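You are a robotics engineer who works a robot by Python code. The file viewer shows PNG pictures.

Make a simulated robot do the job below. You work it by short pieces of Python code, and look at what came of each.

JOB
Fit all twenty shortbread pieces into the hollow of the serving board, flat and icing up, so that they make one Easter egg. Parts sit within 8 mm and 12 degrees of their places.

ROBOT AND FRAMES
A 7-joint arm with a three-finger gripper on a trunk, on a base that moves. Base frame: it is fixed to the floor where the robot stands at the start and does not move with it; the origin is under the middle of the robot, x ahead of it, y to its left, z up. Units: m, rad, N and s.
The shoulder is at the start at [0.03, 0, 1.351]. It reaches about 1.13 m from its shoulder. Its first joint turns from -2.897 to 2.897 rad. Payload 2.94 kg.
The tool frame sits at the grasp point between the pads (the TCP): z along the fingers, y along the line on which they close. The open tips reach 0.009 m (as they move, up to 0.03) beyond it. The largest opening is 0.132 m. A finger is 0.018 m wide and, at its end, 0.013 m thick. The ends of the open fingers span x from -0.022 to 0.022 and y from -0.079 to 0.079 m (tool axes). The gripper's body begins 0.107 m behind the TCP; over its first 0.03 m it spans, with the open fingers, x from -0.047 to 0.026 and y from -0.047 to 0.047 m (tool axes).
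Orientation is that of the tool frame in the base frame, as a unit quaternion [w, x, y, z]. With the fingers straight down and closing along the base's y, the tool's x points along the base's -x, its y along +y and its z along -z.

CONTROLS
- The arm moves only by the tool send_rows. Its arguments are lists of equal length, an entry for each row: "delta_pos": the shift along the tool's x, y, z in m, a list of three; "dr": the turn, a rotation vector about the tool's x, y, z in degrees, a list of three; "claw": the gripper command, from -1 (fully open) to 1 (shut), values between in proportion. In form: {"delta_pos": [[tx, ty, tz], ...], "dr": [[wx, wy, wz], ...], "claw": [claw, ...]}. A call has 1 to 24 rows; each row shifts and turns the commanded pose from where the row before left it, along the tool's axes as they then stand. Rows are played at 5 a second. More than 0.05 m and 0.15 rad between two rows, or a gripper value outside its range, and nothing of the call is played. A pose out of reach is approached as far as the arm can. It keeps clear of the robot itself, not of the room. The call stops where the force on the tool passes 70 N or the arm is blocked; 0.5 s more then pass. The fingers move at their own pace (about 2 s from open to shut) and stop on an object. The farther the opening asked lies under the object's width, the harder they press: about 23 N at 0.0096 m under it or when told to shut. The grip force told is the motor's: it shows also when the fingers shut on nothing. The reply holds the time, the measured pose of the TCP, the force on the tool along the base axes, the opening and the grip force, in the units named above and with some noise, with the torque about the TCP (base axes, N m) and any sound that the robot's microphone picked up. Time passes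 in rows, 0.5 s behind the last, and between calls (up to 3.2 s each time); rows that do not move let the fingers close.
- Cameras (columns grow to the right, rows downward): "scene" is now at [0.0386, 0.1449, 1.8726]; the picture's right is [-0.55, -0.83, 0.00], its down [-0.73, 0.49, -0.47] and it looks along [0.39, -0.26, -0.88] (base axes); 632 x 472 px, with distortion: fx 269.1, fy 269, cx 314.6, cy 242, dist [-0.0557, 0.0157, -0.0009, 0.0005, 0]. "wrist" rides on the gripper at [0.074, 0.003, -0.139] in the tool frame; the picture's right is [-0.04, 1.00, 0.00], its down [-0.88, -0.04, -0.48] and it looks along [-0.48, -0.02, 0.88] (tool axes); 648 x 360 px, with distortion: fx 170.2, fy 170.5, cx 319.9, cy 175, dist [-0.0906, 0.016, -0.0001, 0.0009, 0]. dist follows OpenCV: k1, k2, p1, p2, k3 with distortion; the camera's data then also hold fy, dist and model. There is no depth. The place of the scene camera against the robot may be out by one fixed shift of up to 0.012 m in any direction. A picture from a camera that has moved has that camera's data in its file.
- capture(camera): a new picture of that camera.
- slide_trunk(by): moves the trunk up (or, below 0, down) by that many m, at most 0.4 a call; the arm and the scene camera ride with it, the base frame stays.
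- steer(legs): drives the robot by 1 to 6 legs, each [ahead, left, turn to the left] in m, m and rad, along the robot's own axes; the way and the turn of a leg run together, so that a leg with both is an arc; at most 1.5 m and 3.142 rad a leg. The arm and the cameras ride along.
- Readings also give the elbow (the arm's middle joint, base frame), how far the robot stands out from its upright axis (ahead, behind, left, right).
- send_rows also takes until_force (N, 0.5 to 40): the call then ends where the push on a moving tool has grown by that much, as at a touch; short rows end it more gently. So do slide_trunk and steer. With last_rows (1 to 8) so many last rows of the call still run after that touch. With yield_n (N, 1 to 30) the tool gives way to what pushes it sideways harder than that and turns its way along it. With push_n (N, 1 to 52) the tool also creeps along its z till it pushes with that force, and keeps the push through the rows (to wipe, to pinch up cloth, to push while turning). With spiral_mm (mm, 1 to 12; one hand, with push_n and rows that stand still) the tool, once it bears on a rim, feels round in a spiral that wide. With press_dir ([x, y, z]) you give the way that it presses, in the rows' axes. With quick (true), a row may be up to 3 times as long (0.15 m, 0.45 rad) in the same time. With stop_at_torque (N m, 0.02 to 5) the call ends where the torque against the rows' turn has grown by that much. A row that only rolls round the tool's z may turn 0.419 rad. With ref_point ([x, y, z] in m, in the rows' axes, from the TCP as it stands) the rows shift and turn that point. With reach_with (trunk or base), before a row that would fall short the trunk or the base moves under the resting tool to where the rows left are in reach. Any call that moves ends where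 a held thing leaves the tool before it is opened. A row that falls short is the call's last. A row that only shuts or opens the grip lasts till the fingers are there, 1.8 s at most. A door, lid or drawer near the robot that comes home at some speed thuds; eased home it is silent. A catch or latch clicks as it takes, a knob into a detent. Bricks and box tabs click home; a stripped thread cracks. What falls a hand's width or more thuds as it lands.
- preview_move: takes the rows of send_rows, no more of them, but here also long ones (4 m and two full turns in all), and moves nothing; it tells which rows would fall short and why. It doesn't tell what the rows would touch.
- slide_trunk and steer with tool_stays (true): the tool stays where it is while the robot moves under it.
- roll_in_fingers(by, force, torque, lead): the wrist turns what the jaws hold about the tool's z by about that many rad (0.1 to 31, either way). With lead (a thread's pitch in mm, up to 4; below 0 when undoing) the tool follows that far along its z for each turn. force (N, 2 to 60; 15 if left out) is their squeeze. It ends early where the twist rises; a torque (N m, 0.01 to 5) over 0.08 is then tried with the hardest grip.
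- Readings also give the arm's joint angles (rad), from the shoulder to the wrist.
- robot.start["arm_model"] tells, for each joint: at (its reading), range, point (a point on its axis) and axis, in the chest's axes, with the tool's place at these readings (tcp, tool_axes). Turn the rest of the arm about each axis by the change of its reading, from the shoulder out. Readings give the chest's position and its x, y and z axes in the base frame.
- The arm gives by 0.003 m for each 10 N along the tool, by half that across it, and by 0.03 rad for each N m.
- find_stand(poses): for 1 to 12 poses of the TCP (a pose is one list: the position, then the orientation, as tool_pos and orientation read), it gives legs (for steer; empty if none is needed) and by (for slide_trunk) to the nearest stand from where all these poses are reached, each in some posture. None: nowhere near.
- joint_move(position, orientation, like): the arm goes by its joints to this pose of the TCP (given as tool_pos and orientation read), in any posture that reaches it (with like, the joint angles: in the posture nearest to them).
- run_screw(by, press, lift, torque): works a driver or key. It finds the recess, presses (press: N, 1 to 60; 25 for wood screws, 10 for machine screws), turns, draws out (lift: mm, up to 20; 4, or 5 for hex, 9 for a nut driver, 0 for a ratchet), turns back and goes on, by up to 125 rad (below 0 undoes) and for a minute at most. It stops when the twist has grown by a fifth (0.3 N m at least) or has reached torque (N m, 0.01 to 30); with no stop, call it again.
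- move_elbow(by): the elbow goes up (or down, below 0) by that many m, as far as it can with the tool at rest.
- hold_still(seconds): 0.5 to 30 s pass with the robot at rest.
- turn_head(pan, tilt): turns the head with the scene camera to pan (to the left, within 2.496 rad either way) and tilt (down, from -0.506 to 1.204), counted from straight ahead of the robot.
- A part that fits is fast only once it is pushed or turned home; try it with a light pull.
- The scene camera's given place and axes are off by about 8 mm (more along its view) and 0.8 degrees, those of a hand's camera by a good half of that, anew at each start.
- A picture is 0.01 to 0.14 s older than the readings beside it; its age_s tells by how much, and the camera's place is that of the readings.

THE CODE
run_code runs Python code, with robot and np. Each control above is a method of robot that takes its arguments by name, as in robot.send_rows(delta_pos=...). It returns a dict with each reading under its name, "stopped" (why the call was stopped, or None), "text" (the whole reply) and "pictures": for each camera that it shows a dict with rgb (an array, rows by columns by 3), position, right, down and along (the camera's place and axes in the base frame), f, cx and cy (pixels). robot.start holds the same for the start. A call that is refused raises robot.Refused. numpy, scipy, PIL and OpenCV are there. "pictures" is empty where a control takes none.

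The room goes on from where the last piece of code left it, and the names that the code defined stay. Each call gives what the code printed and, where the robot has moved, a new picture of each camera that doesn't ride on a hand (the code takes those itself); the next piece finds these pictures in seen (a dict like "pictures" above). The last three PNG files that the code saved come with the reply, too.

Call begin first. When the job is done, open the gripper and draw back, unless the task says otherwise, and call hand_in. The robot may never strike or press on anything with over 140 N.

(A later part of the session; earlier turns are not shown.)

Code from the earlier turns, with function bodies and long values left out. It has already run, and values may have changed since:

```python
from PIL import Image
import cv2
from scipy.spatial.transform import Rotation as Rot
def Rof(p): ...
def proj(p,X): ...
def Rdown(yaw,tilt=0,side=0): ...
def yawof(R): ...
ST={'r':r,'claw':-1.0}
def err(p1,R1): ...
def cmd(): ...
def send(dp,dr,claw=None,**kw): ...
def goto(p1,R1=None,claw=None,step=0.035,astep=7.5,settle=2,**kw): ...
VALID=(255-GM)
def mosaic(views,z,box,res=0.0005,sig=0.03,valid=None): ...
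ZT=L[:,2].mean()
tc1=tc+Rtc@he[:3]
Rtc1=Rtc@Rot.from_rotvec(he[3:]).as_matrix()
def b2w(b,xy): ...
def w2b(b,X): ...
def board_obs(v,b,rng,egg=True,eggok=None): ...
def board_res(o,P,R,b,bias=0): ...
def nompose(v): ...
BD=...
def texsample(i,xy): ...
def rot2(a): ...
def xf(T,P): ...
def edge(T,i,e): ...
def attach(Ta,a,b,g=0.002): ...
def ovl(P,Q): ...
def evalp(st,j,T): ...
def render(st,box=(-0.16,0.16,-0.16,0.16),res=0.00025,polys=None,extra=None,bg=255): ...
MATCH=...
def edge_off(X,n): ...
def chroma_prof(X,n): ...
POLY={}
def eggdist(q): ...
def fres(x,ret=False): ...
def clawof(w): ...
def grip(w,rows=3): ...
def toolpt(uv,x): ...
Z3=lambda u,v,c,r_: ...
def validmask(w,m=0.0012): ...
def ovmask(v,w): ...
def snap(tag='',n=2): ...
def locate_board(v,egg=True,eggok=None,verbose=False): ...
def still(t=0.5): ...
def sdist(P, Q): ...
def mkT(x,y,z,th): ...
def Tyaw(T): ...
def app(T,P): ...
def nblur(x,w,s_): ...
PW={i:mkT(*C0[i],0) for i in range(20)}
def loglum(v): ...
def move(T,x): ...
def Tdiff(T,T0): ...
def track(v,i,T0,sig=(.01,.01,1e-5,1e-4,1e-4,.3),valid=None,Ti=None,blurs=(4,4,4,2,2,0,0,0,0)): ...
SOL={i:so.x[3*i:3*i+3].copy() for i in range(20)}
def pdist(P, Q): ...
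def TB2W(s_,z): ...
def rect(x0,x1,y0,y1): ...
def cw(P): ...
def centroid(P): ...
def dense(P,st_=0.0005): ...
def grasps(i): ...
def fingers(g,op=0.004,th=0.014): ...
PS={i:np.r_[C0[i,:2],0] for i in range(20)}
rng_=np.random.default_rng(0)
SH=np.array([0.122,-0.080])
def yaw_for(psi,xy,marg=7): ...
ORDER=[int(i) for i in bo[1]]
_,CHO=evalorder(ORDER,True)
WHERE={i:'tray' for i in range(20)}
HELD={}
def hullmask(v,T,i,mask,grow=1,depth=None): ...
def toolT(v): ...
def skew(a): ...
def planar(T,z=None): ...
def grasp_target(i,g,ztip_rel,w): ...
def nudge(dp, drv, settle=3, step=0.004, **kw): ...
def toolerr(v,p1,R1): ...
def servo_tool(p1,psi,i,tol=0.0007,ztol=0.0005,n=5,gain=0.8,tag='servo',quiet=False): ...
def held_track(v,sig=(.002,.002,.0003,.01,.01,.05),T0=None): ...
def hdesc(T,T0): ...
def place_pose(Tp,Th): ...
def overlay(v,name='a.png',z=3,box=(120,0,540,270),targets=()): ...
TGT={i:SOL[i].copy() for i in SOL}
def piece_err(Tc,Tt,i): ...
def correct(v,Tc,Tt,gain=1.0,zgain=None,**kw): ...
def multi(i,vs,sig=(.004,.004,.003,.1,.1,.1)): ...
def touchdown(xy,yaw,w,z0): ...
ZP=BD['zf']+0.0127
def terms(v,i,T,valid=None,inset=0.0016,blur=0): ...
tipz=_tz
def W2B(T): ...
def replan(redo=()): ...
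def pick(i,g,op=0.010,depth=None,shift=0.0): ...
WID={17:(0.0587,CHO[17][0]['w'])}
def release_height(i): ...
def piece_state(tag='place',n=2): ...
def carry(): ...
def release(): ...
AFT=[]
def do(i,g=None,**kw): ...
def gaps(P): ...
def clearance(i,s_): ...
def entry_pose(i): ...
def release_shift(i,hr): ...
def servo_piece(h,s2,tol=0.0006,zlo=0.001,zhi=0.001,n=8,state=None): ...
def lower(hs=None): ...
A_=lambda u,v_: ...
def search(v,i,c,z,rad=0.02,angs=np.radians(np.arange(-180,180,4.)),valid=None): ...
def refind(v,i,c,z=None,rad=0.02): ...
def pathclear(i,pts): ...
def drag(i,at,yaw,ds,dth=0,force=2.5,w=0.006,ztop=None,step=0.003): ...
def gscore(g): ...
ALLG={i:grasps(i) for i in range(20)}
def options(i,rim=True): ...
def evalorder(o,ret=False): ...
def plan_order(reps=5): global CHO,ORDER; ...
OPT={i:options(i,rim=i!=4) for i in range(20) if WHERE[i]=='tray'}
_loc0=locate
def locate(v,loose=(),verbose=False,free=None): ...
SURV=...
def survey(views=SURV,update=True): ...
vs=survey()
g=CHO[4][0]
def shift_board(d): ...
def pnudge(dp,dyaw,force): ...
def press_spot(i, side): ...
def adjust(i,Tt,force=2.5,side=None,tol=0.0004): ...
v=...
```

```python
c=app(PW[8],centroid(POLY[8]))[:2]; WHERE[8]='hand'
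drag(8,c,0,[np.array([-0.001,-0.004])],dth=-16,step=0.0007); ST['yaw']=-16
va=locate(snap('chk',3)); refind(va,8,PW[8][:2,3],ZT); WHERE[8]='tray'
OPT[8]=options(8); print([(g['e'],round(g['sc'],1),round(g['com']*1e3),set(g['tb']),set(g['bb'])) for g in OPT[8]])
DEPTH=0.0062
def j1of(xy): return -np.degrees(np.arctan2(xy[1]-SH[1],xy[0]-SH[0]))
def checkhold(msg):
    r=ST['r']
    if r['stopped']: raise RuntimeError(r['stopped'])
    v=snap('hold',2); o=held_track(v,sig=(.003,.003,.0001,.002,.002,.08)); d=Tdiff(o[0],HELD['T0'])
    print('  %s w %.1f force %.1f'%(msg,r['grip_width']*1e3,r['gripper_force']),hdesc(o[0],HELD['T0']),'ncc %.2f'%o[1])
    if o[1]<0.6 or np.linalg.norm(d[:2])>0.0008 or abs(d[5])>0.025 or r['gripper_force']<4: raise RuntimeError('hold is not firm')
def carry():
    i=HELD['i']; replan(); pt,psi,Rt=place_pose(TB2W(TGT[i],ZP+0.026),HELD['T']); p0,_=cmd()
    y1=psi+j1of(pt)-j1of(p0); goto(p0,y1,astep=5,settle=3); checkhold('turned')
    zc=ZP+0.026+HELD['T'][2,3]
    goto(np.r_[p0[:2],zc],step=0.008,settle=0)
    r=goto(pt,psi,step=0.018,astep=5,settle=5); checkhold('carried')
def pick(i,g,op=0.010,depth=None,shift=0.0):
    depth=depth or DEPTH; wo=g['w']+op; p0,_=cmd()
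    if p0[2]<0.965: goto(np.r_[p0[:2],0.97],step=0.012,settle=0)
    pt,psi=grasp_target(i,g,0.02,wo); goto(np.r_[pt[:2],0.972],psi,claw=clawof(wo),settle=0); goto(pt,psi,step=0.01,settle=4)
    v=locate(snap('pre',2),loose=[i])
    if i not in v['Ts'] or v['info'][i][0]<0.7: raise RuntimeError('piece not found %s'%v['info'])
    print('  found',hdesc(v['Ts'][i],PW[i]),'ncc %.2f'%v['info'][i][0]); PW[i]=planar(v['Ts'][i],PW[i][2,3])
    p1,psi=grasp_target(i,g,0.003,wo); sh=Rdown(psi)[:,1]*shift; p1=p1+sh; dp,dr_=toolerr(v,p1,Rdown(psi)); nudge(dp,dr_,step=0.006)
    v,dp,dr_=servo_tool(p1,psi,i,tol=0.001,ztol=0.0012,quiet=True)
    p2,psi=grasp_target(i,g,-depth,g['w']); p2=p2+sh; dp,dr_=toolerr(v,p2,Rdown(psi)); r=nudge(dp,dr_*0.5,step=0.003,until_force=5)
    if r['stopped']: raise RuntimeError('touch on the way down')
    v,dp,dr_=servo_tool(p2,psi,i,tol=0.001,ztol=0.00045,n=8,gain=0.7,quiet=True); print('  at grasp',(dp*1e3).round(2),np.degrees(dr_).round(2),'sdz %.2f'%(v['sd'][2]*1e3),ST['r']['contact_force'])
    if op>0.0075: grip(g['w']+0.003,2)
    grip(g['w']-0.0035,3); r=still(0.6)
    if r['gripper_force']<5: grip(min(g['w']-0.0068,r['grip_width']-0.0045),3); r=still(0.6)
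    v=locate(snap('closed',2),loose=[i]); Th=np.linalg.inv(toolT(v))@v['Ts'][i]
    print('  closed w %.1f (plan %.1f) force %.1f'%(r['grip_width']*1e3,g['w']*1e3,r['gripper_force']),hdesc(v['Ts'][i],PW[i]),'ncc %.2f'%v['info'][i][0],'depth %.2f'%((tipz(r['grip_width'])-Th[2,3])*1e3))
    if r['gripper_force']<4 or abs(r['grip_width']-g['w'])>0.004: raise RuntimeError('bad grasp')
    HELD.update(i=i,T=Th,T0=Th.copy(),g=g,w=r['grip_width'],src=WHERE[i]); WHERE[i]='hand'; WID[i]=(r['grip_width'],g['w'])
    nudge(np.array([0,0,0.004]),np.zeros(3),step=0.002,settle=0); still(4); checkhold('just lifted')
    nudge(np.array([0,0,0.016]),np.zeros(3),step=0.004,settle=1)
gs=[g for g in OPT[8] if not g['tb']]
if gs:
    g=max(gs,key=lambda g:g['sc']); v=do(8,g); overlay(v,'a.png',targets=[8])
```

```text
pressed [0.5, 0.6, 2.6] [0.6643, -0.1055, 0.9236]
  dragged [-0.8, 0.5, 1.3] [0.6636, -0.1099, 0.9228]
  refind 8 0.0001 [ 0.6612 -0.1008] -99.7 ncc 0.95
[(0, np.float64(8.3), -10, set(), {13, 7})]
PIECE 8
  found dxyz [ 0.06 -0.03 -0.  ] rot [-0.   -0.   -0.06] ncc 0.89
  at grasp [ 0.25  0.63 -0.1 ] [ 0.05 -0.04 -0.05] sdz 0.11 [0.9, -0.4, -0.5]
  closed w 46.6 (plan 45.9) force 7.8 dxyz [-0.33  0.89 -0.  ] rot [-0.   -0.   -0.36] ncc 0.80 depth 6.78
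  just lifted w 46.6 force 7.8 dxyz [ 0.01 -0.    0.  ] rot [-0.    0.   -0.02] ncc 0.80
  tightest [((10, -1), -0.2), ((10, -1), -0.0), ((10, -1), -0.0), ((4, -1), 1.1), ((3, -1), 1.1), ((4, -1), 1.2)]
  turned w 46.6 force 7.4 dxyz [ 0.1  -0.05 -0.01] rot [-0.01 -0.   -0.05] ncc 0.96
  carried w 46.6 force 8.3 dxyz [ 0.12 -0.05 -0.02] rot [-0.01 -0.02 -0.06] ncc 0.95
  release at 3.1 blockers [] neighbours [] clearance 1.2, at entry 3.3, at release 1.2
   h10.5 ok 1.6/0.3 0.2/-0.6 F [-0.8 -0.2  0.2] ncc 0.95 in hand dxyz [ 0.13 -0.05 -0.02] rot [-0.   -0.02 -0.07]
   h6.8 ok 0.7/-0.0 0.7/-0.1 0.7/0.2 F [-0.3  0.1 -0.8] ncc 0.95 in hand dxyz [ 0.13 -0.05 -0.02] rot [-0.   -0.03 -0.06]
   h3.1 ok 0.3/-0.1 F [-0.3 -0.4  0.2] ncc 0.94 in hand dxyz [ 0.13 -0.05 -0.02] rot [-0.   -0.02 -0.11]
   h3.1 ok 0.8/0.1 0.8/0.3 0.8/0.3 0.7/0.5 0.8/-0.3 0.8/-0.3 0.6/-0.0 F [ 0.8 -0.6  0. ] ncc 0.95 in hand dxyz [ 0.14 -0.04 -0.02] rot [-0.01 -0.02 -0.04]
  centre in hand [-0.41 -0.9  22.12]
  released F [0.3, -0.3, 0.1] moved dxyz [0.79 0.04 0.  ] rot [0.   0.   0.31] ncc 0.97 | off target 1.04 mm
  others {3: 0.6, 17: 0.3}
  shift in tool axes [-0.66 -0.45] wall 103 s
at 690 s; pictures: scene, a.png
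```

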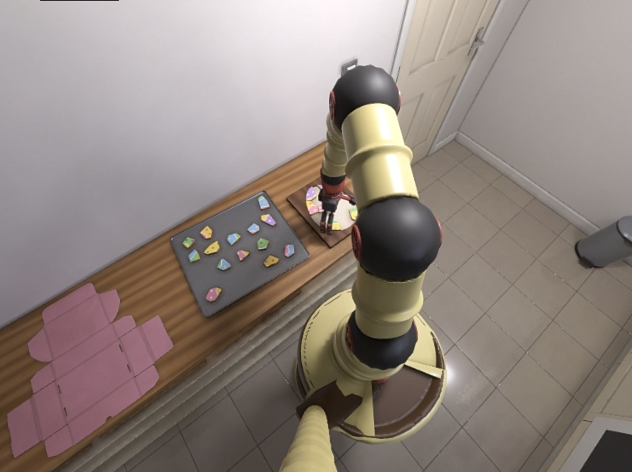

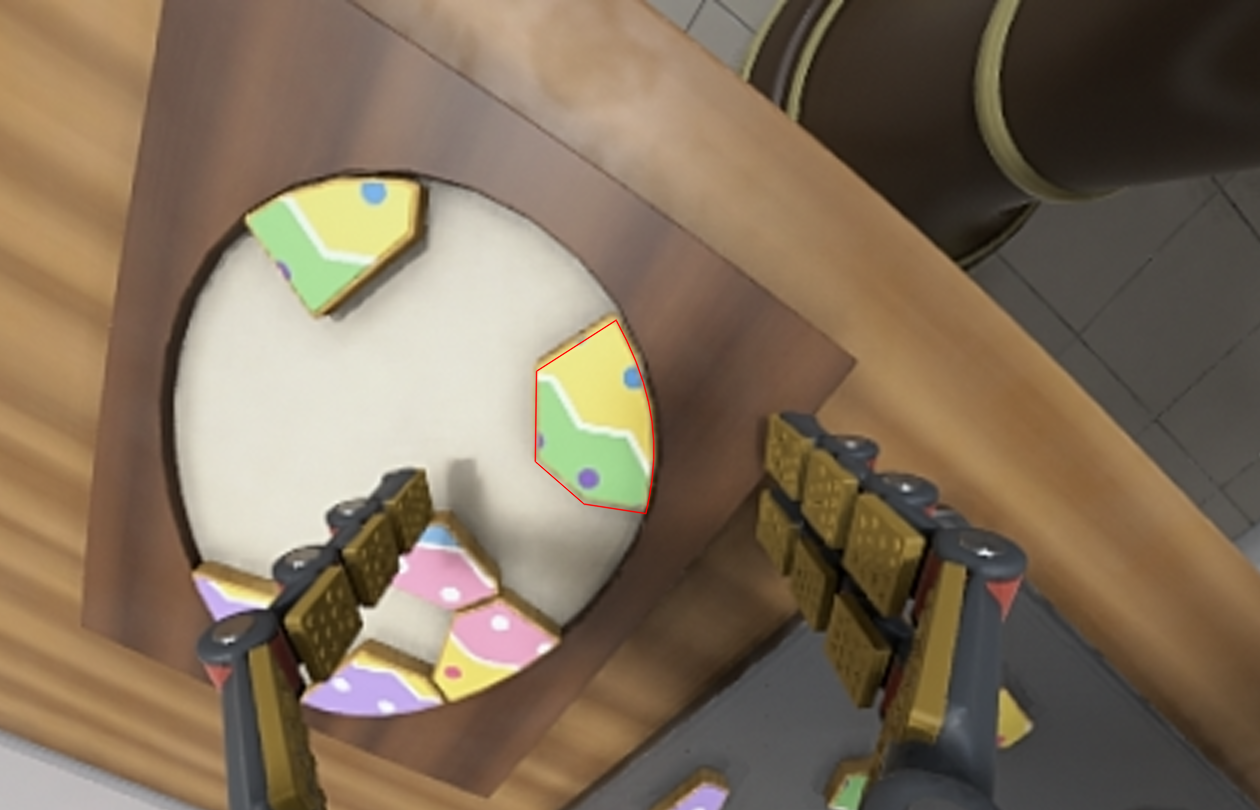

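```python
def choose(i,rim=True):
    done={j for j in range(20) if WHERE[j]=='board'}; OPT[i]=options(i,rim)
    g=max([g for g in OPT[i] if g['tb']<=done],key=lambda g:g['sc']+(3 if not(g['bb']&done) else -0.4*abs(g['com'])*1e3))
    print('grasp',i,g['e'],round(g['sc'],1),'w%.0f m%.0f s%.0f c%.0f cu%.0f'%(g['w']*1e3,g['marg']*1e3,g['slope'],g['com']*1e3,g['cu']*1e3),set(g['bb']&done)); return g
DEPTH=0.006
v=do(7,choose(7)); overlay(v,'a.png',targets=[7])
v=do(9,choose(9)); overlay(v,'b.png',targets=[9])
```

```text
grasp 7 3 15.6 w43 m19 s0 c-0 cu3 set()
PIECE 7
  found dxyz [0.21 0.   0.  ] rot [ 0.    0.   -0.05] ncc 0.84
  at grasp [ 0.56 -0.52  0.39] [0.05 0.12 0.42] sdz 0.12 [0.0, 0.7, -0.4]
  closed w 44.1 (plan 43.4) force 7.9 dxyz [ 0.46 -0.59  0.  ] rot [ 0.    0.   -0.32] ncc 0.62 depth 6.13
  just lifted w 44.1 force 7.8 dxyz [ 0.05 -0.   -0.01] rot [ 0.   -0.01 -0.17] ncc 0.62
  tightest [((10, -1), -0.2), ((10, -1), -0.0), ((10, -1), -0.0), ((7, 2), 1.0), ((4, -1), 1.1), ((4, -1), 1.1)]
  turned w 44.1 force 8.2 dxyz [ 0.14 -0.13 -0.02] rot [-0.01 -0.03 -0.64] ncc 0.85
  carried w 44.1 force 7.1 dxyz [ 0.2  -0.26  0.  ] rot [-0.01  0.   -0.97] ncc 0.74
  release at 0.5 blockers [] neighbours [2, 8] clearance 1.0, at entry 1.3, at release 0.8
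   h14.5 ok 1.2/-0.8 0.3/-0.6 F [ 0.9 -0.5 -0.2] ncc 0.74 in hand dxyz [ 0.16 -0.23  0.  ] rot [-0.   -0.01 -0.74]
   h9.8 ok 0.6/1.2 0.6/0.0 F [ 0.8  0.  -0.4] ncc 0.75 in hand dxyz [ 0.17 -0.2  -0.  ] rot [-0.01 -0.01 -0.62]
   h5.2 ok 1.3/0.1 0.6/-0.9 F [-0.8 -0.2 -0.3] ncc 0.76 in hand dxyz [ 0.17 -0.22 -0.  ] rot [-0.   -0.01 -0.68]
   h0.5 ok 0.2/0.7 F [ 0.7 -0.2  0.1] ncc 0.76 in hand dxyz [ 0.16 -0.21 -0.  ] rot [ 0.   -0.01 -0.75]
   h0.5 ok 0.4/0.7 1.4/0.8 0.6/0.1 0.8/-0.1 1.2/-0.2 0.1/-0.0 F [ 0.  -0.4  0.1] ncc 0.76 in hand dxyz [ 0.13 -0.22 -0.  ] rot [-0.   -0.01 -0.72]
  centre in hand [ 0.65 -0.47 22.95]
  released F [0.8, -0.4, -0.8] moved dxyz [ 0.35 -0.32  0.  ] rot [ 0.    0.   -0.36] ncc 0.92 | off target 0.85 mm
  others {2: 1.4, 3: 0.8, 8: 0.3, 16: 1.2, 17: 0.3}
  shift in tool axes [-0.39 -0.25] wall 121 s
grasp 9 3 12.3 w42 m12 s0 c-9 cu4 {16, 10}
PIECE 9
  found dxyz [-0.    0.24  0.01] rot [ 0.   -0.01  0.08] ncc 0.98
  at grasp [ 0.09 -0.48 -0.05] [-0.14 -0.29  0.4 ] sdz 0.18 [-0.7, 0.1, 0.8]
  closed w 42.2 (plan 41.7) force 8.3 dxyz [-0.05 -0.17  0.  ] rot [ 0.   -0.   -0.01] ncc 0.96 depth 6.05
  just lifted w 42.2 force 7.7 dxyz [ 0.01  0.   -0.  ] rot [ 0.   -0.01 -0.01] ncc 0.96
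  tightest [((10, -1), -0.2), ((10, -1), -0.0), ((10, -1), -0.0), ((7, 2), 0.4), ((7, 2), 0.8), ((3, -1), 1.1)]
  turned w 42.2 force 8.0 dxyz [-0.07  0.03 -0.01] rot [ 0.   -0.01  0.3 ] ncc 0.79
  carried w 42.2 force 8.2 dxyz [-0.03  0.03 -0.  ] rot [-0.   -0.01  0.27] ncc 0.74
  release at 6.3 blockers [10, 16] neighbours [10, 16] clearance 1.4, at entry 2.6, at release 0.7
   h14.5 ok 1.1/-0.2 0.6/0.7 F [ 0.3 -0.6  0.2] ncc 0.76 in hand dxyz [-0.02  0.02 -0.01] rot [-0.   -0.01  0.21]
   h10.4 ok 0.3/-0.1 F [-0.6 -0.6  0. ] ncc 0.78 in hand dxyz [-0.02  0.02 -0.  ] rot [-0.   -0.01  0.18]
   h6.3 ok 0.8/0.8 F [ 0.6 -0.3 -0.3] ncc 0.77 in hand dxyz [-0.02  0.02 -0.  ] rot [-0.   -0.01  0.23]
   h6.3 force 1.2/1.1 0.9/-0.0 0.7/-0.1 0.7/0.1 F [-1.9  0.2  0.4] ncc 0.78 in hand dxyz [-0.02  0.01 -0.01] rot [-0.   -0.01  0.26]
Traceback (most recent call last):
  File "code62", line 8, in <module>
    v=do(9,choose(9)); overlay(v,'b.png',targets=[9])
  File "code51", line 4, in do
    t0=time.time(); print('PIECE',i); pick(i,g or CHO[i][0],**kw); carry(); v,Tc=lower(); Rt=toolT(v)[:3,:3]
                                                                                 ~~~~~^^
  File "code53", line 42, in lower
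    raise RuntimeError('force while lowering')
RuntimeError: force while lowering
at 780 s; pictures: scene, a.png
```

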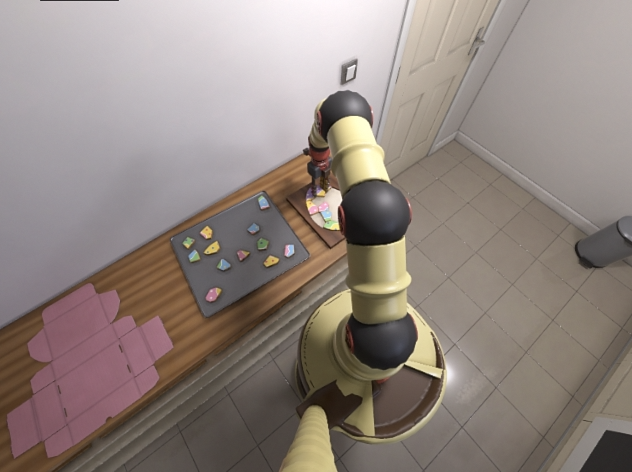

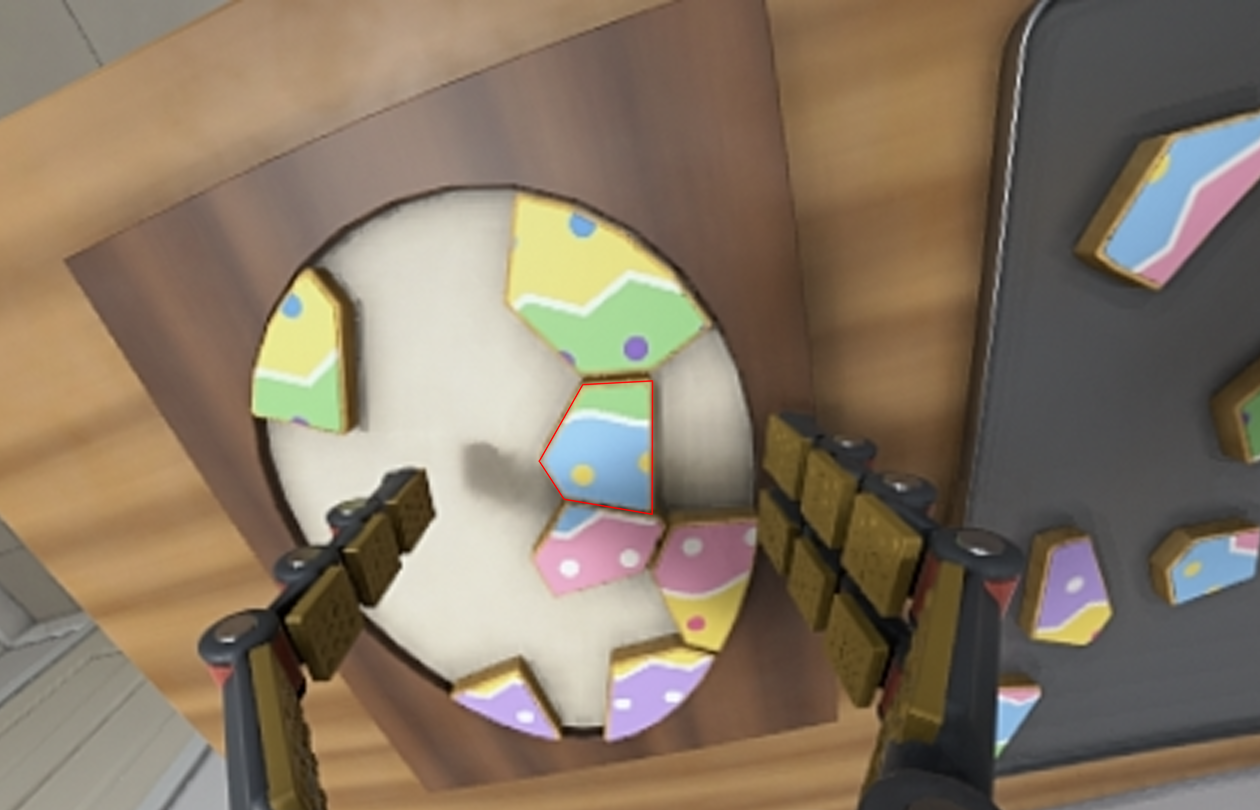

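```python
nudge(np.array([-0.0008,0,0]),np.zeros(3)); r=still(1.5); v,Tc=piece_state(); print(r['contact_force'],hdesc(Tc,TB2W(TGT[9],ZP)),(clearance(9,W2B(Tc))*1e3).round(1)); HELD['last']=(v,Tc); Rt=toolT(v)[:3,:3]
v=release(); print(Rt.T@(PW[9][:3,3]-Tc[:3,3])*1e3)
vs=survey(); replan()
def topview(vs,name='b.png',res=0.00025):
    box=(0.51,0.80,-0.48,-0.245); im=mosaic(vs,ZP,box,res=res,sig=0.03,valid=VALID); im=np.ascontiguousarray(im)
    topx=lambda P:np.c_[(box[3]-P[:,1])/res-.5,(box[1]-P[:,0])/res-.5]
    for j in range(20):
        if WHERE[j]!='board': cv2.polylines(im,[(topx(app(TB2W(TGT[j],ZP),POLY[j]))*16).astype(np.int32)],True,(255,0,0),1,cv2.LINE_AA,shift=4)
    Image.fromarray(im).save(name)
topview(vs)
```

```text
[-2.0, 0.1, 0.0] dxyz [0.63 0.08 6.45] rot [ 0.05 -0.11  0.06] [ 1.1 25.  37.8  1.2  2. ]
  released F [-0.4, -0.7, -1.0] moved dxyz [-1.12 -0.36  0.  ] rot [0.   0.   0.64] ncc 0.93 | off target 0.95 mm
  others {2: 1.4, 8: 0.7, 10: 2.7, 16: 2.1, 17: 1.0}
[-1.2289  0.1766  6.4371]
  camera corrections [ 0.0678 -0.0922 -0.3249]
   2 change 1.9  spread 0.18  vs layout [-0.   0.3] -0.3 deg | dz -0.1 tilt 0.6 [0.94, 0.94, 0.97, 0.97, 0.97]
   3 change 0.2  spread 0.17  vs layout [-0.9  1.1] 0.5 deg | dz 0.1 tilt 0.5 [0.93, 0.96, 0.96, 0.96, 0.97]
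   7 change 0.5  spread 0.18  vs layout [ 0.2 -0.2] 0.8 deg | dz -0.3 tilt 0.5 [0.89, 0.87, 0.94, 0.93, 0.92]
   8 change 0.4  spread 0.17  vs layout [-0.2 -0.9] 0.6 deg | dz 0.1 tilt 0.6 [0.94, 0.91, 0.94, 0.94]
   9 change 1.9  spread 0.15  vs layout [2.3 1.3] 1.7 deg | dz 0.6 tilt 0.7 [0.79, 0.94, 0.95, 0.96, 0.97]
  10 change 1.2  spread 0.17  vs layout [1.2 2.5] 1.9 deg | dz 0.8 tilt 0.7 [0.63, 0.9, 0.87, 0.93, 0.9]
  16 change 0.5  spread 0.16  vs layout [1.1 0.9] 1.3 deg | dz -0.5 tilt 1.1 [0.84, 0.95, 0.96, 0.95, 0.97]
  17 change 0.1  spread 0.15  vs layout [ 0.8 -0.7] -0.1 deg | dz -0.5 tilt 1.5 [0.92, 0.91, 0.8, 0.91]
  tightest [((10, -1), -0.4), ((10, -1), -0.2), ((10, -1), 0.1), ((9, -1), 0.2), ((9, -1), 0.4), ((9, -1), 0.5)]
at 809 s; pictures: scene, b.png
```

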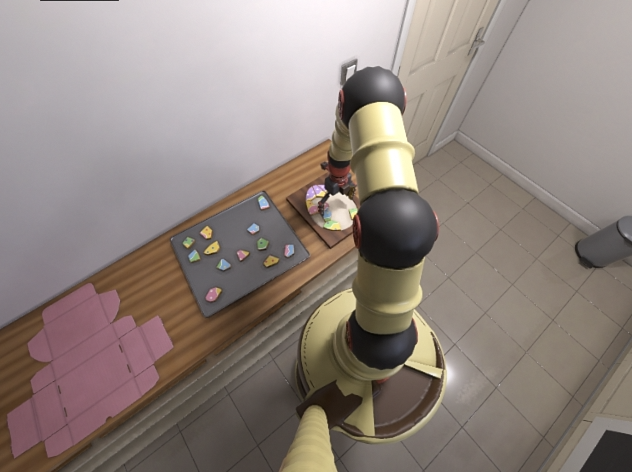

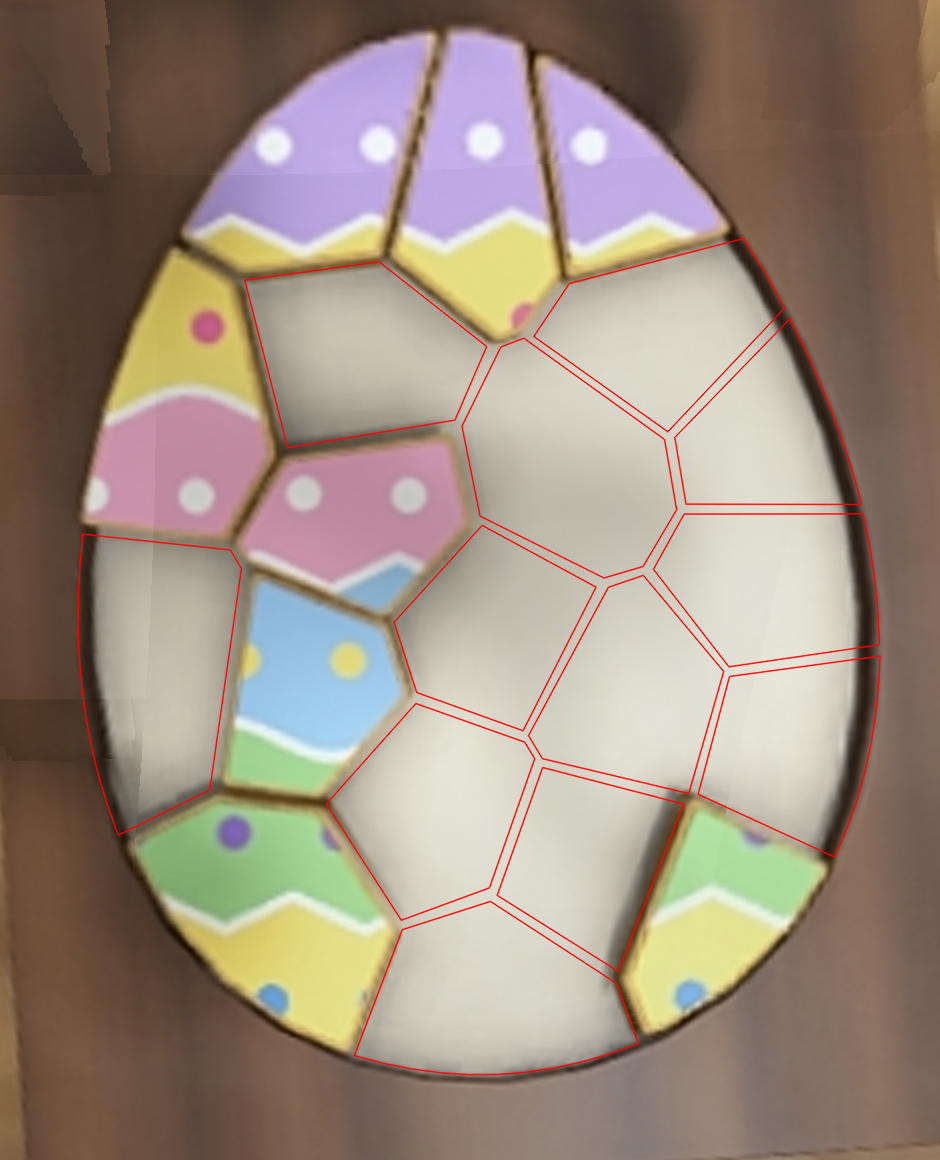

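```python
def relocate_pieces(v):
    global board_obs
    bo_=board_obs; board_obs=lambda *a,**k:np.zeros((0,3))
    try: locate(v,free={j:(1.5e-4,1.5e-4,1e-4,1e-3,1e-3,.004) for j in range(20) if WHERE[j]=='board'})
    finally: board_obs=bo_
def edge_report(v):
    bm=v['valid0'].copy()
    for j in range(20):
        if WHERE[j]=='board': hullmask(v,PW[j],j,bm,1)
    vv=dict(v); vv['valid']=bm; o=board_obs(vv,BD,0.003); e=board_res(o,v['position'],Rof(v),BD)
    print('  x',(v['x']*1e3).round(1),[(k,int((o[:,0]==k).sum()),round(float(np.median(e[o[:,0]==k])),2),round(float(np.std(e[o[:,0]==k])),2)) for k in range(6) if (o[:,0]==k).any()]); return o,e
v=AFT[-1]; print('as located',(v['x']*1e3).round(1)); edge_report(v); relocate_pieces(v); o,e=edge_report(v)
im=cv2.resize(v['rgb'],None,fx=2.5,fy=2.5,interpolation=cv2.INTER_CUBIC); uv=proj(v,v['position']+np.c_[o[:,1:],np.ones(len(o))]@Rof(v).T)
for p_,ee in zip(uv,e): cv2.circle(im,tuple(((p_+.5)*2.5).astype(int)),2,(0,255,0) if abs(ee)<0.4 else ((255,0,0) if ee>0 else (0,0,255)),-1)
Image.fromarray(im).save('a.png')
for v in vs:
    w_=dict(v); print('survey',(v['x']*1e3).round(1)); relocate_pieces(w_); edge_report(w_)
```

```text
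as located [-1.3 -1.1 -0.5 -0.5 -2.3  0.4]
  x [-1.3 -1.1 -0.5 -0.5 -2.3  0.4] [(0, 48, 0.72, 1.0), (1, 53, 0.21, 0.19), (2, 23, -0.11, 0.13), (3, 12, -0.47, 0.22), (4, 34, -0.07, 0.21)]
  x [ 1.  -1.  -0.4 -0.7 -0.2  0.6] [(0, 26, 1.58, 0.83), (1, 32, -0.09, 0.19), (2, 23, -0.18, 0.35), (3, 15, -0.26, 0.13), (4, 34, -0.09, 0.15)]
survey [-0.7 -0.2 -1.  -0.   1.2  0.3]
  x [-0.5 -0.3 -1.4  0.   0.2  0.6] [(0, 61, 0.06, 0.15), (1, 61, -0.45, 0.13), (2, 44, -0.27, 0.15), (3, 60, -0.13, 0.09), (4, 48, -0.22, 0.21)]
survey [ 1.2 -0.1 -0.5 -1.1  0.1  0.6]
  x [ 0.9 -0.4 -0.9 -0.3 -0.2  0.6] [(0, 40, -0.3, 0.65), (2, 33, -0.29, 0.2), (3, 42, -0.22, 0.1), (4, 49, -0.17, 0.15)]
survey [ 0.2 -0.8 -0.8 -1.2  0.1  0.3]
  x [ 0.3 -0.7 -1.  -1.2  0.3  0. ] [(0, 44, -0.18, 0.07), (1, 40, -0.12, 0.11), (2, 20, -0.26, 0.19), (3, 2, -0.2, 0.01), (4, 48, -0.16, 0.18)]
survey [-0.4 -0.   0.  -0.4  1.2  0.5]
  x [-0.3  0.2 -0.1 -0.5  1.1 -0.1] [(0, 41, -0.19, 0.1), (1, 43, -0.21, 0.1), (3, 52, -0.22, 0.2), (4, 53, -0.16, 0.14)]
survey [-0.   0.7  0.6 -0.7  0.1 -1. ]
  x [ 0.1  0.6  0.4 -0.8  0.7 -0.3] [(1, 61, -0.03, 0.15), (2, 29, -0.31, 0.4), (3, 34, -0.1, 0.17), (4, 58, -0.14, 0.14)]
at 809 s; pictures: a.png
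```

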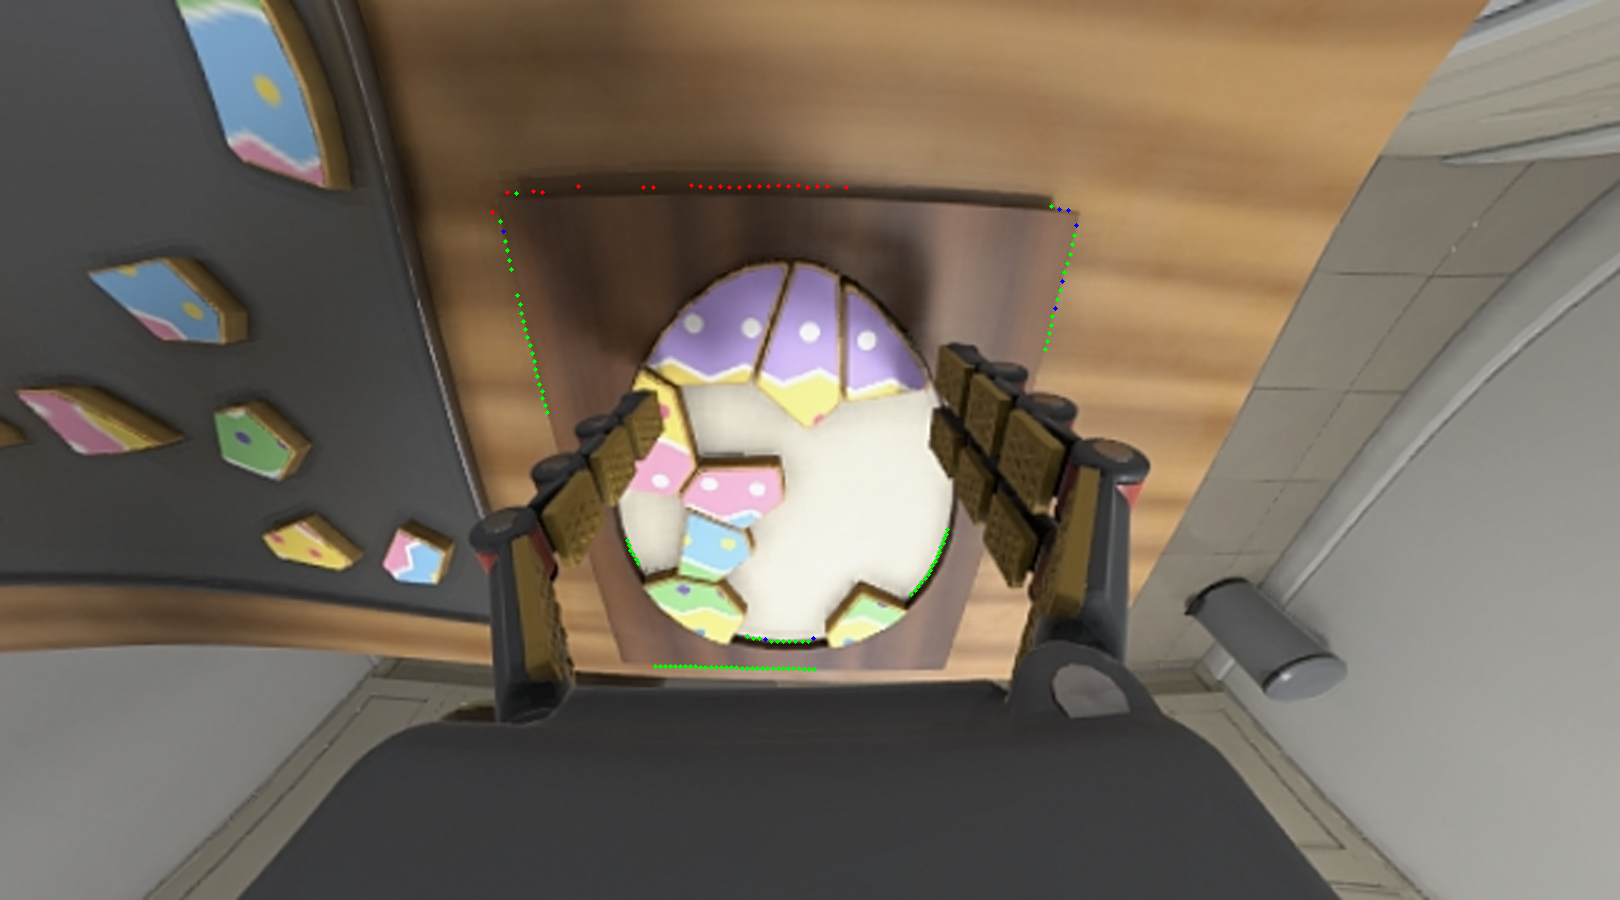

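```python
_bo0=board_obs
def board_obs(v,b,rng,egg=True,eggok=None):
    o=_bo0(v,b,rng,egg,eggok); cam=w2b(b,v['position']); keep=np.ones(len(o),bool)
    for k,m in enumerate((b['hl']-cam[0],b['hl']+cam[0],b['hw']-cam[1],b['hw']+cam[1])):
        if m<0.05: keep&=o[:,0]!=k
    return o[keep][::3] if sum(w=='board' for w in WHERE.values())>=6 else o[keep]
ZP=BD['zf']+0.0130; TH=0.0130
for j in range(20):
    if WHERE[j]=='board': PW[j]=planar(PW[j],ZP)
def locate(v,loose=(),verbose=False,free=None):
    free=dict(free or {}); P,R=nompose(v); onb=(P-R@Rtc1.T@tc1)[1]<-0.22
    for j in range(20):
        if onb and WHERE[j]=='tray' or (not onb and WHERE[j]=='board'): free.setdefault(j,(.002,.002,1e-4,1e-3,1e-3,.02))
        elif WHERE[j]=='board' and j not in loose: free.setdefault(j,(3e-4,3e-4,1e-4,1e-3,1e-3,.01))
    return _loc0(v,loose,verbose,free)
def refine_survey(vs,update=True,quiet=False):
    onb=[j for j in range(20) if WHERE[j]=='board']; old={j:PW[j].copy() for j in onb}
    for rep in range(2):
        for v in vs: locate(v,free={j:((.002,.002,1e-4,1e-3,1e-3,.06) if rep==0 else (4e-4,4e-4,1e-4,1e-3,1e-3,.012)) for j in onb})
        for j in onb: PW[j]=planar(multi(j,vs,sig=(.004,.004,1e-4,1e-3,1e-3,.1))[0],ZP)
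    for j in onb:
        T=PW[j]; T3,sd3,nc=multi(j,vs); sp=[Tdiff(v['Ts'][j],T)[:2]*1e3 for v in vs if j in v['Ts'] and v['info'][j][1]>0.7]
        print('  %2d change %.1f  vs layout %s %.1f deg | dz %.1f tilt %.1f'%(j,piece_err(T,old[j],j)[0]*1e3,((xf(W2B(T),centroid(POLY[j]))-xf(SOL[j],centroid(POLY[j])))*1e3).round(1),(np.degrees(W2B(T)[2]-SOL[j][2])+180)%360-180,(T3[2,3]-ZP)*1e3,np.degrees(np.arccos(min(1,T3[2,2])))),'ncc %.2f n %d'%(np.median(nc),len(nc)))
def survey(views=SURV):
    vs=[]; p0,_=cmd(); goto(np.r_[p0[:2],max(p0[2],0.965)],step=0.012,settle=0)
    for T_,y in views: goto(T_,y,claw=-1,settle=6); vs.append(snap('survey',3))
    refine_survey(vs); return vs
refine_survey(vs)
def release():
    i=HELD['i']; v,Tc=HELD['last']; w=HELD['w']
    grip(w+0.0055,4); r=still(0.5); PW[i]=planar(Tc,ZP); WHERE[i]='board'; HELD.clear(); F=r['contact_force']
    nudge(np.array([0,0,0.012]),np.zeros(3),step=0.004,settle=0); nudge(np.array([0,0,0.012]),np.zeros(3),step=0.012,claw=clawof(0.132),settle=6)
    nb=[b[0] if a[0]==i else a[0] for a,b in MATCH if i in (a[0],b[0])]
    v=locate(snap('after',3),loose=[i],free={j:(6e-4,6e-4,1e-4,1e-3,1e-3,.02) for j in nb if WHERE[j]=='board'})
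    if i not in v['Ts'] or v['info'][i][0]<0.7: overlay(v,targets=[i]); raise RuntimeError('not found after release %s'%v['info'])
    Tn=planar(v['Ts'][i],ZP); print('  released F',F,'moved',hdesc(Tn,PW[i]),'ncc %.2f'%v['info'][i][0],'| off target %.2f mm'%(piece_err(Tn,TB2W(TGT[i],ZP),i)[0]*1e3)); PW[i]=Tn
    oth={j:round(piece_err(v['Ts'][j],PW[j],j)[0]*1e3,1) for j in v['Ts'] if j!=i and WHERE[j]=='board' and v['info'][j][0]>0.75 and v['info'][j][1]>0.8}; print('  others',{j:float(a) for j,a in oth.items()})
    AFT.append(v); return v
v=do(1,choose(1)); overlay(v,'a.png',targets=[1])
```

```text
2 change 0.1  vs layout [-0.1  0.2] -0.3 deg | dz 0.0 tilt 0.5 ncc 0.97 n 5
   3 change 0.2  vs layout [-1.1  0.9] 0.5 deg | dz 0.1 tilt 0.4 ncc 0.96 n 5
   7 change 0.2  vs layout [ 0.3 -0.3] 0.8 deg | dz -0.0 tilt 0.4 ncc 0.92 n 5
   8 change 0.3  vs layout [-0. -1.] 0.6 deg | dz 0.1 tilt 0.4 ncc 0.94 n 4
   9 change 0.3  vs layout [2.  1.3] 1.7 deg | dz 0.8 tilt 0.6 ncc 0.94 n 5
  10 change 0.3  vs layout [1.  2.4] 2.0 deg | dz 0.4 tilt 0.5 ncc 0.88 n 5
  16 change 0.3  vs layout [0.8 0.9] 1.3 deg | dz -0.2 tilt 0.8 ncc 0.96 n 5
  17 change 0.3  vs layout [ 1.  -0.6] -0.0 deg | dz -0.4 tilt 1.3 ncc 0.90 n 4
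grasp 1 2 13.9 w51 m11 s0 c-0 cu1 {3, 9, 10, 2}
PIECE 1
  found dxyz [-0.21  0.09  0.  ] rot [ 0.    0.   -0.34] ncc 0.85
  at grasp [ 0.28  0.22 -0.38] [ 0.03 -0.33 -0.07] sdz 0.48 [-0.2, 1.4, 0.1]
  closed w 51.7 (plan 50.7) force 10.0 dxyz [ 1.44 -0.93  0.  ] rot [-0.    0.   -0.31] ncc 0.75 depth 6.91
  just lifted w 51.7 force 9.8 dxyz [ 0.01 -0.01 -0.  ] rot [-0.   -0.    0.04] ncc 0.75
  tightest [((10, -1), -0.2), ((10, -1), 0.0), ((10, -1), 0.4), ((9, -1), 0.4), ((9, -1), 0.6), ((7, 2), 0.7)]
  turned w 51.7 force 10.4 dxyz [ 0.08 -0.03  0.02] rot [-0.03  0.   -0.29] ncc 0.92
  carried w 51.7 force 10.2 dxyz [ 0.11 -0.06  0.01] rot [-0.02  0.   -0.25] ncc 0.93
  release at 6.9 blockers [2, 3, 9, 10] neighbours [2, 3, 9, 10] clearance 1.8, at entry 1.9, at release 1.8
   h14.5 ok 1.1/0.1 0.6/0.3 F [ 0.5 -0.8 -0.3] ncc 0.94 in hand dxyz [ 0.11 -0.06  0.01] rot [-0.02  0.01 -0.24]
   h10.7 ok 1.0/-0.6 0.7/-0.7 0.3/0.4 F [ 0.2 -0.8 -0.1] ncc 0.94 in hand dxyz [ 0.12 -0.06  0.01] rot [-0.02  0.01 -0.23]
   h6.9 force 0.4/0.6 F [1.6 0.1 2.2] ncc 0.94 in hand dxyz [ 0.11 -0.05  0.01] rot [-0.02  0.01 -0.21]
Traceback (most recent call last):
  File "code65", line 40, in <module>
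    v=do(1,choose(1)); overlay(v,'a.png',targets=[1])
  File "code51", line 4, in do
    t0=time.time(); print('PIECE',i); pick(i,g or CHO[i][0],**kw); carry(); v,Tc=lower(); Rt=toolT(v)[:3,:3]
                                                                                 ~~~~~^^
  File "code53", line 42, in lower
    raise RuntimeError('force while lowering')
RuntimeError: force while lowering
at 863 s; pictures: scene
```

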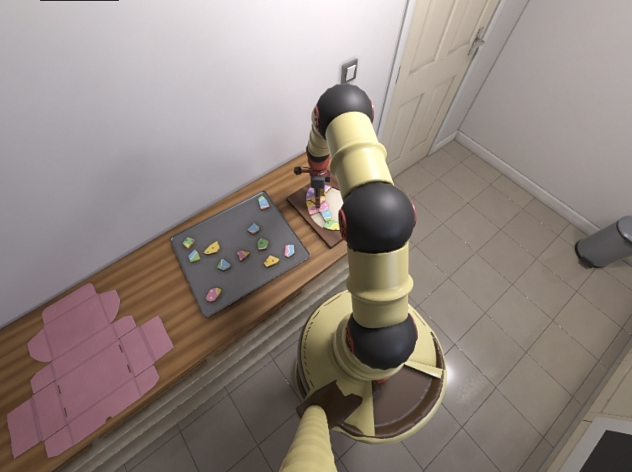

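```python
r=still(4); F=np.array(r['contact_force']); Mq=np.array(r['wrist_torque']); v,Tc=piece_state(n=3); Tt=toolT(v)
print(F,Mq,'tip-floor %.2f'%((Tt[2,3]-tipz(HELD['w'])-BD['zf'])*1e3),'h %.2f'%((Tc[2,3]-ZP)*1e3),np.degrees(Rot.from_matrix(Tt[:3,:3]@Rdown(yawof(Tt[:3,:3])).T).as_rotvec()),v['sd']*1e3,v['x']*1e3)
Ms=[];Fs=[]
for k in range(6): r=still(1); Ms.append(r['wrist_torque']); Fs.append(r['contact_force'])
F=np.mean(Fs,0);Mq=np.mean(Ms,0); print(F,Mq,np.std(Ms,0)); rz=-0.029
print('contact at',np.array([(rz*F[0]-Mq[1])/F[2],(Mq[0]+rz*F[1])/F[2]])*1e3,'tool y',Tt[:2,1]); print((clearance(1,W2B(Tc))*1e3).round(1))
overlay(v,'a.png',z=5,box=(220,60,430,220))
```

```text
[ 0.7 -0.6  2.9] [ 0.05  0.01 -0.05] tip-floor 13.46 h 7.45 [-0.5808 -0.2216 -0.0015] [0.2436 0.24   0.2006 1.0652 1.0316 0.9353] [-0.4974 -0.323   0.1239  0.3997 -0.5483 -0.3627]
[ 1.0333 -0.25    2.9333] [ 0.0833  0.0233 -0.0317] [0.0399 0.0047 0.0134]
contact at [-18.1705  30.8807] tool y [ 0.7808 -0.6247]
[22.3  1.8  2.3 31.5  2.5  2.2 26.6]
at 873 s; pictures: scene, a.png
```

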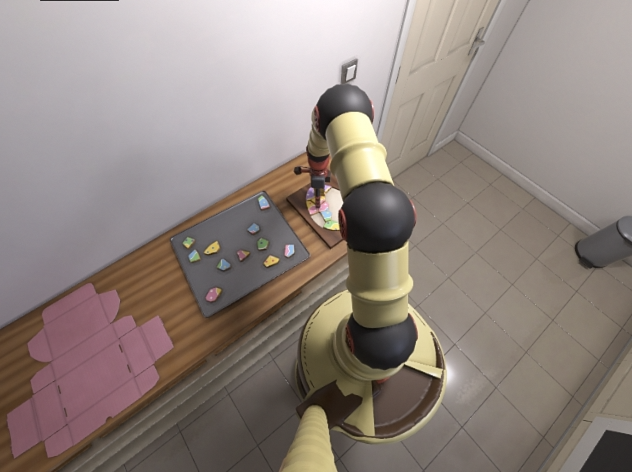

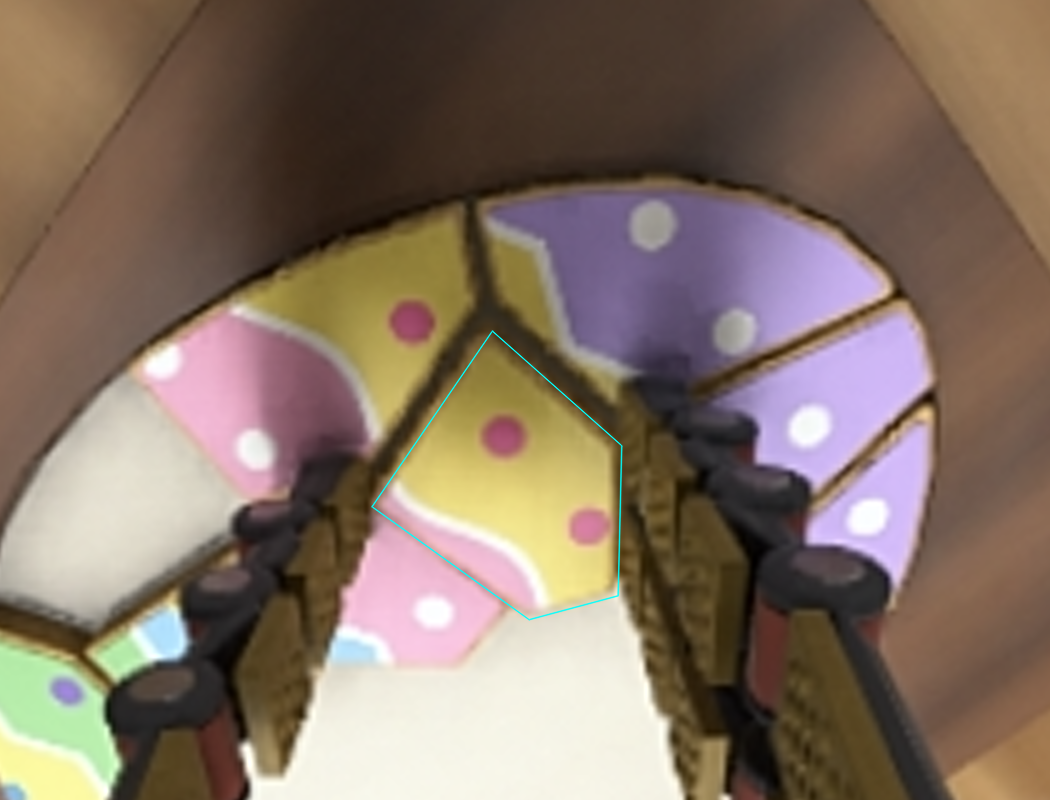

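```python
def release_height(i):
    Tt=TB2W(TGT[i],ZP)@np.linalg.inv(HELD['T']); w=HELD['w']/2
    Fs=[cw(w2b(BD,app(Tt,F)[:,:2])) for F in (rect(-.0235,.0235,w,w+.0175),rect(-.0105,.0105,-w-.0175,-w))]
    blk=[j for j in range(20) if WHERE[j]=='board' and min(pdist(F,xf(W2B(PW[j]),POLY[j])) for F in Fs)<0.0008]
    ob=0.0131 if blk else (0.0083 if min(eggdist(F).min() for F in Fs)<0.001 else 0)
    tip0=TH-(tipz(HELD['w'])-HELD['T0'][2,3])
    return max(0.0005,ob+0.001-tip0)+HELD.get('extra',0),blk,ob
def level(Tt):
    # keep the tool upright rather than the piece's small tilt
    return Tt
def correct(v,Tc,Tt,gain=1.0,zgain=None,**kw):
    T0=toolT(v); T1=Tt@np.linalg.inv(Tc)@T0
    R1=Rdown(yawof(T1[:3,:3])); T1[:3,3]=Tt[:3,3]-R1@(np.linalg.inv(T0)@Tc)[:3,3]; T1[:3,:3]=R1
    d=Tdiff(T1,T0); dp=d[:3]*gain
    if zgain is not None: dp[2]=d[2]*zgain
    return nudge(dp,d[3:]*gain,**kw)
nudge(np.array([0,0,0.0009]),np.zeros(3)); v,Tc=lower(hs=[]); Rt=toolT(v)[:3,:3]
v=release(); print(Rt.T@(PW[1][:3,3]-Tc[:3,3])*1e3); overlay(v,'a.png',targets=[1])
```

```text
release at 8.0 blockers [2, 3, 9, 10] neighbours [2, 3, 9, 10] clearance 1.8, at entry 1.9, at release 1.8
   h8.0 ok 0.2/-0.5 0.2/-0.7 0.4/0.3 F [ 0.3 -0.1 -0.4] ncc 0.93 in hand dxyz [ 0.12 -0.07  0.01] rot [-0.01  0.   -0.18]
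  released F [0.8, 0.3, 0.1] moved dxyz [-0.29 -0.64  0.  ] rot [ 0.    0.   -0.02] ncc 0.93 | off target 1.12 mm
  others {2: 0.2, 3: 0.3, 7: 0.2, 9: 0.6, 10: 0.5}
[-0.6986  0.1887  8.3356]
at 882 s; pictures: scene, a.png
```

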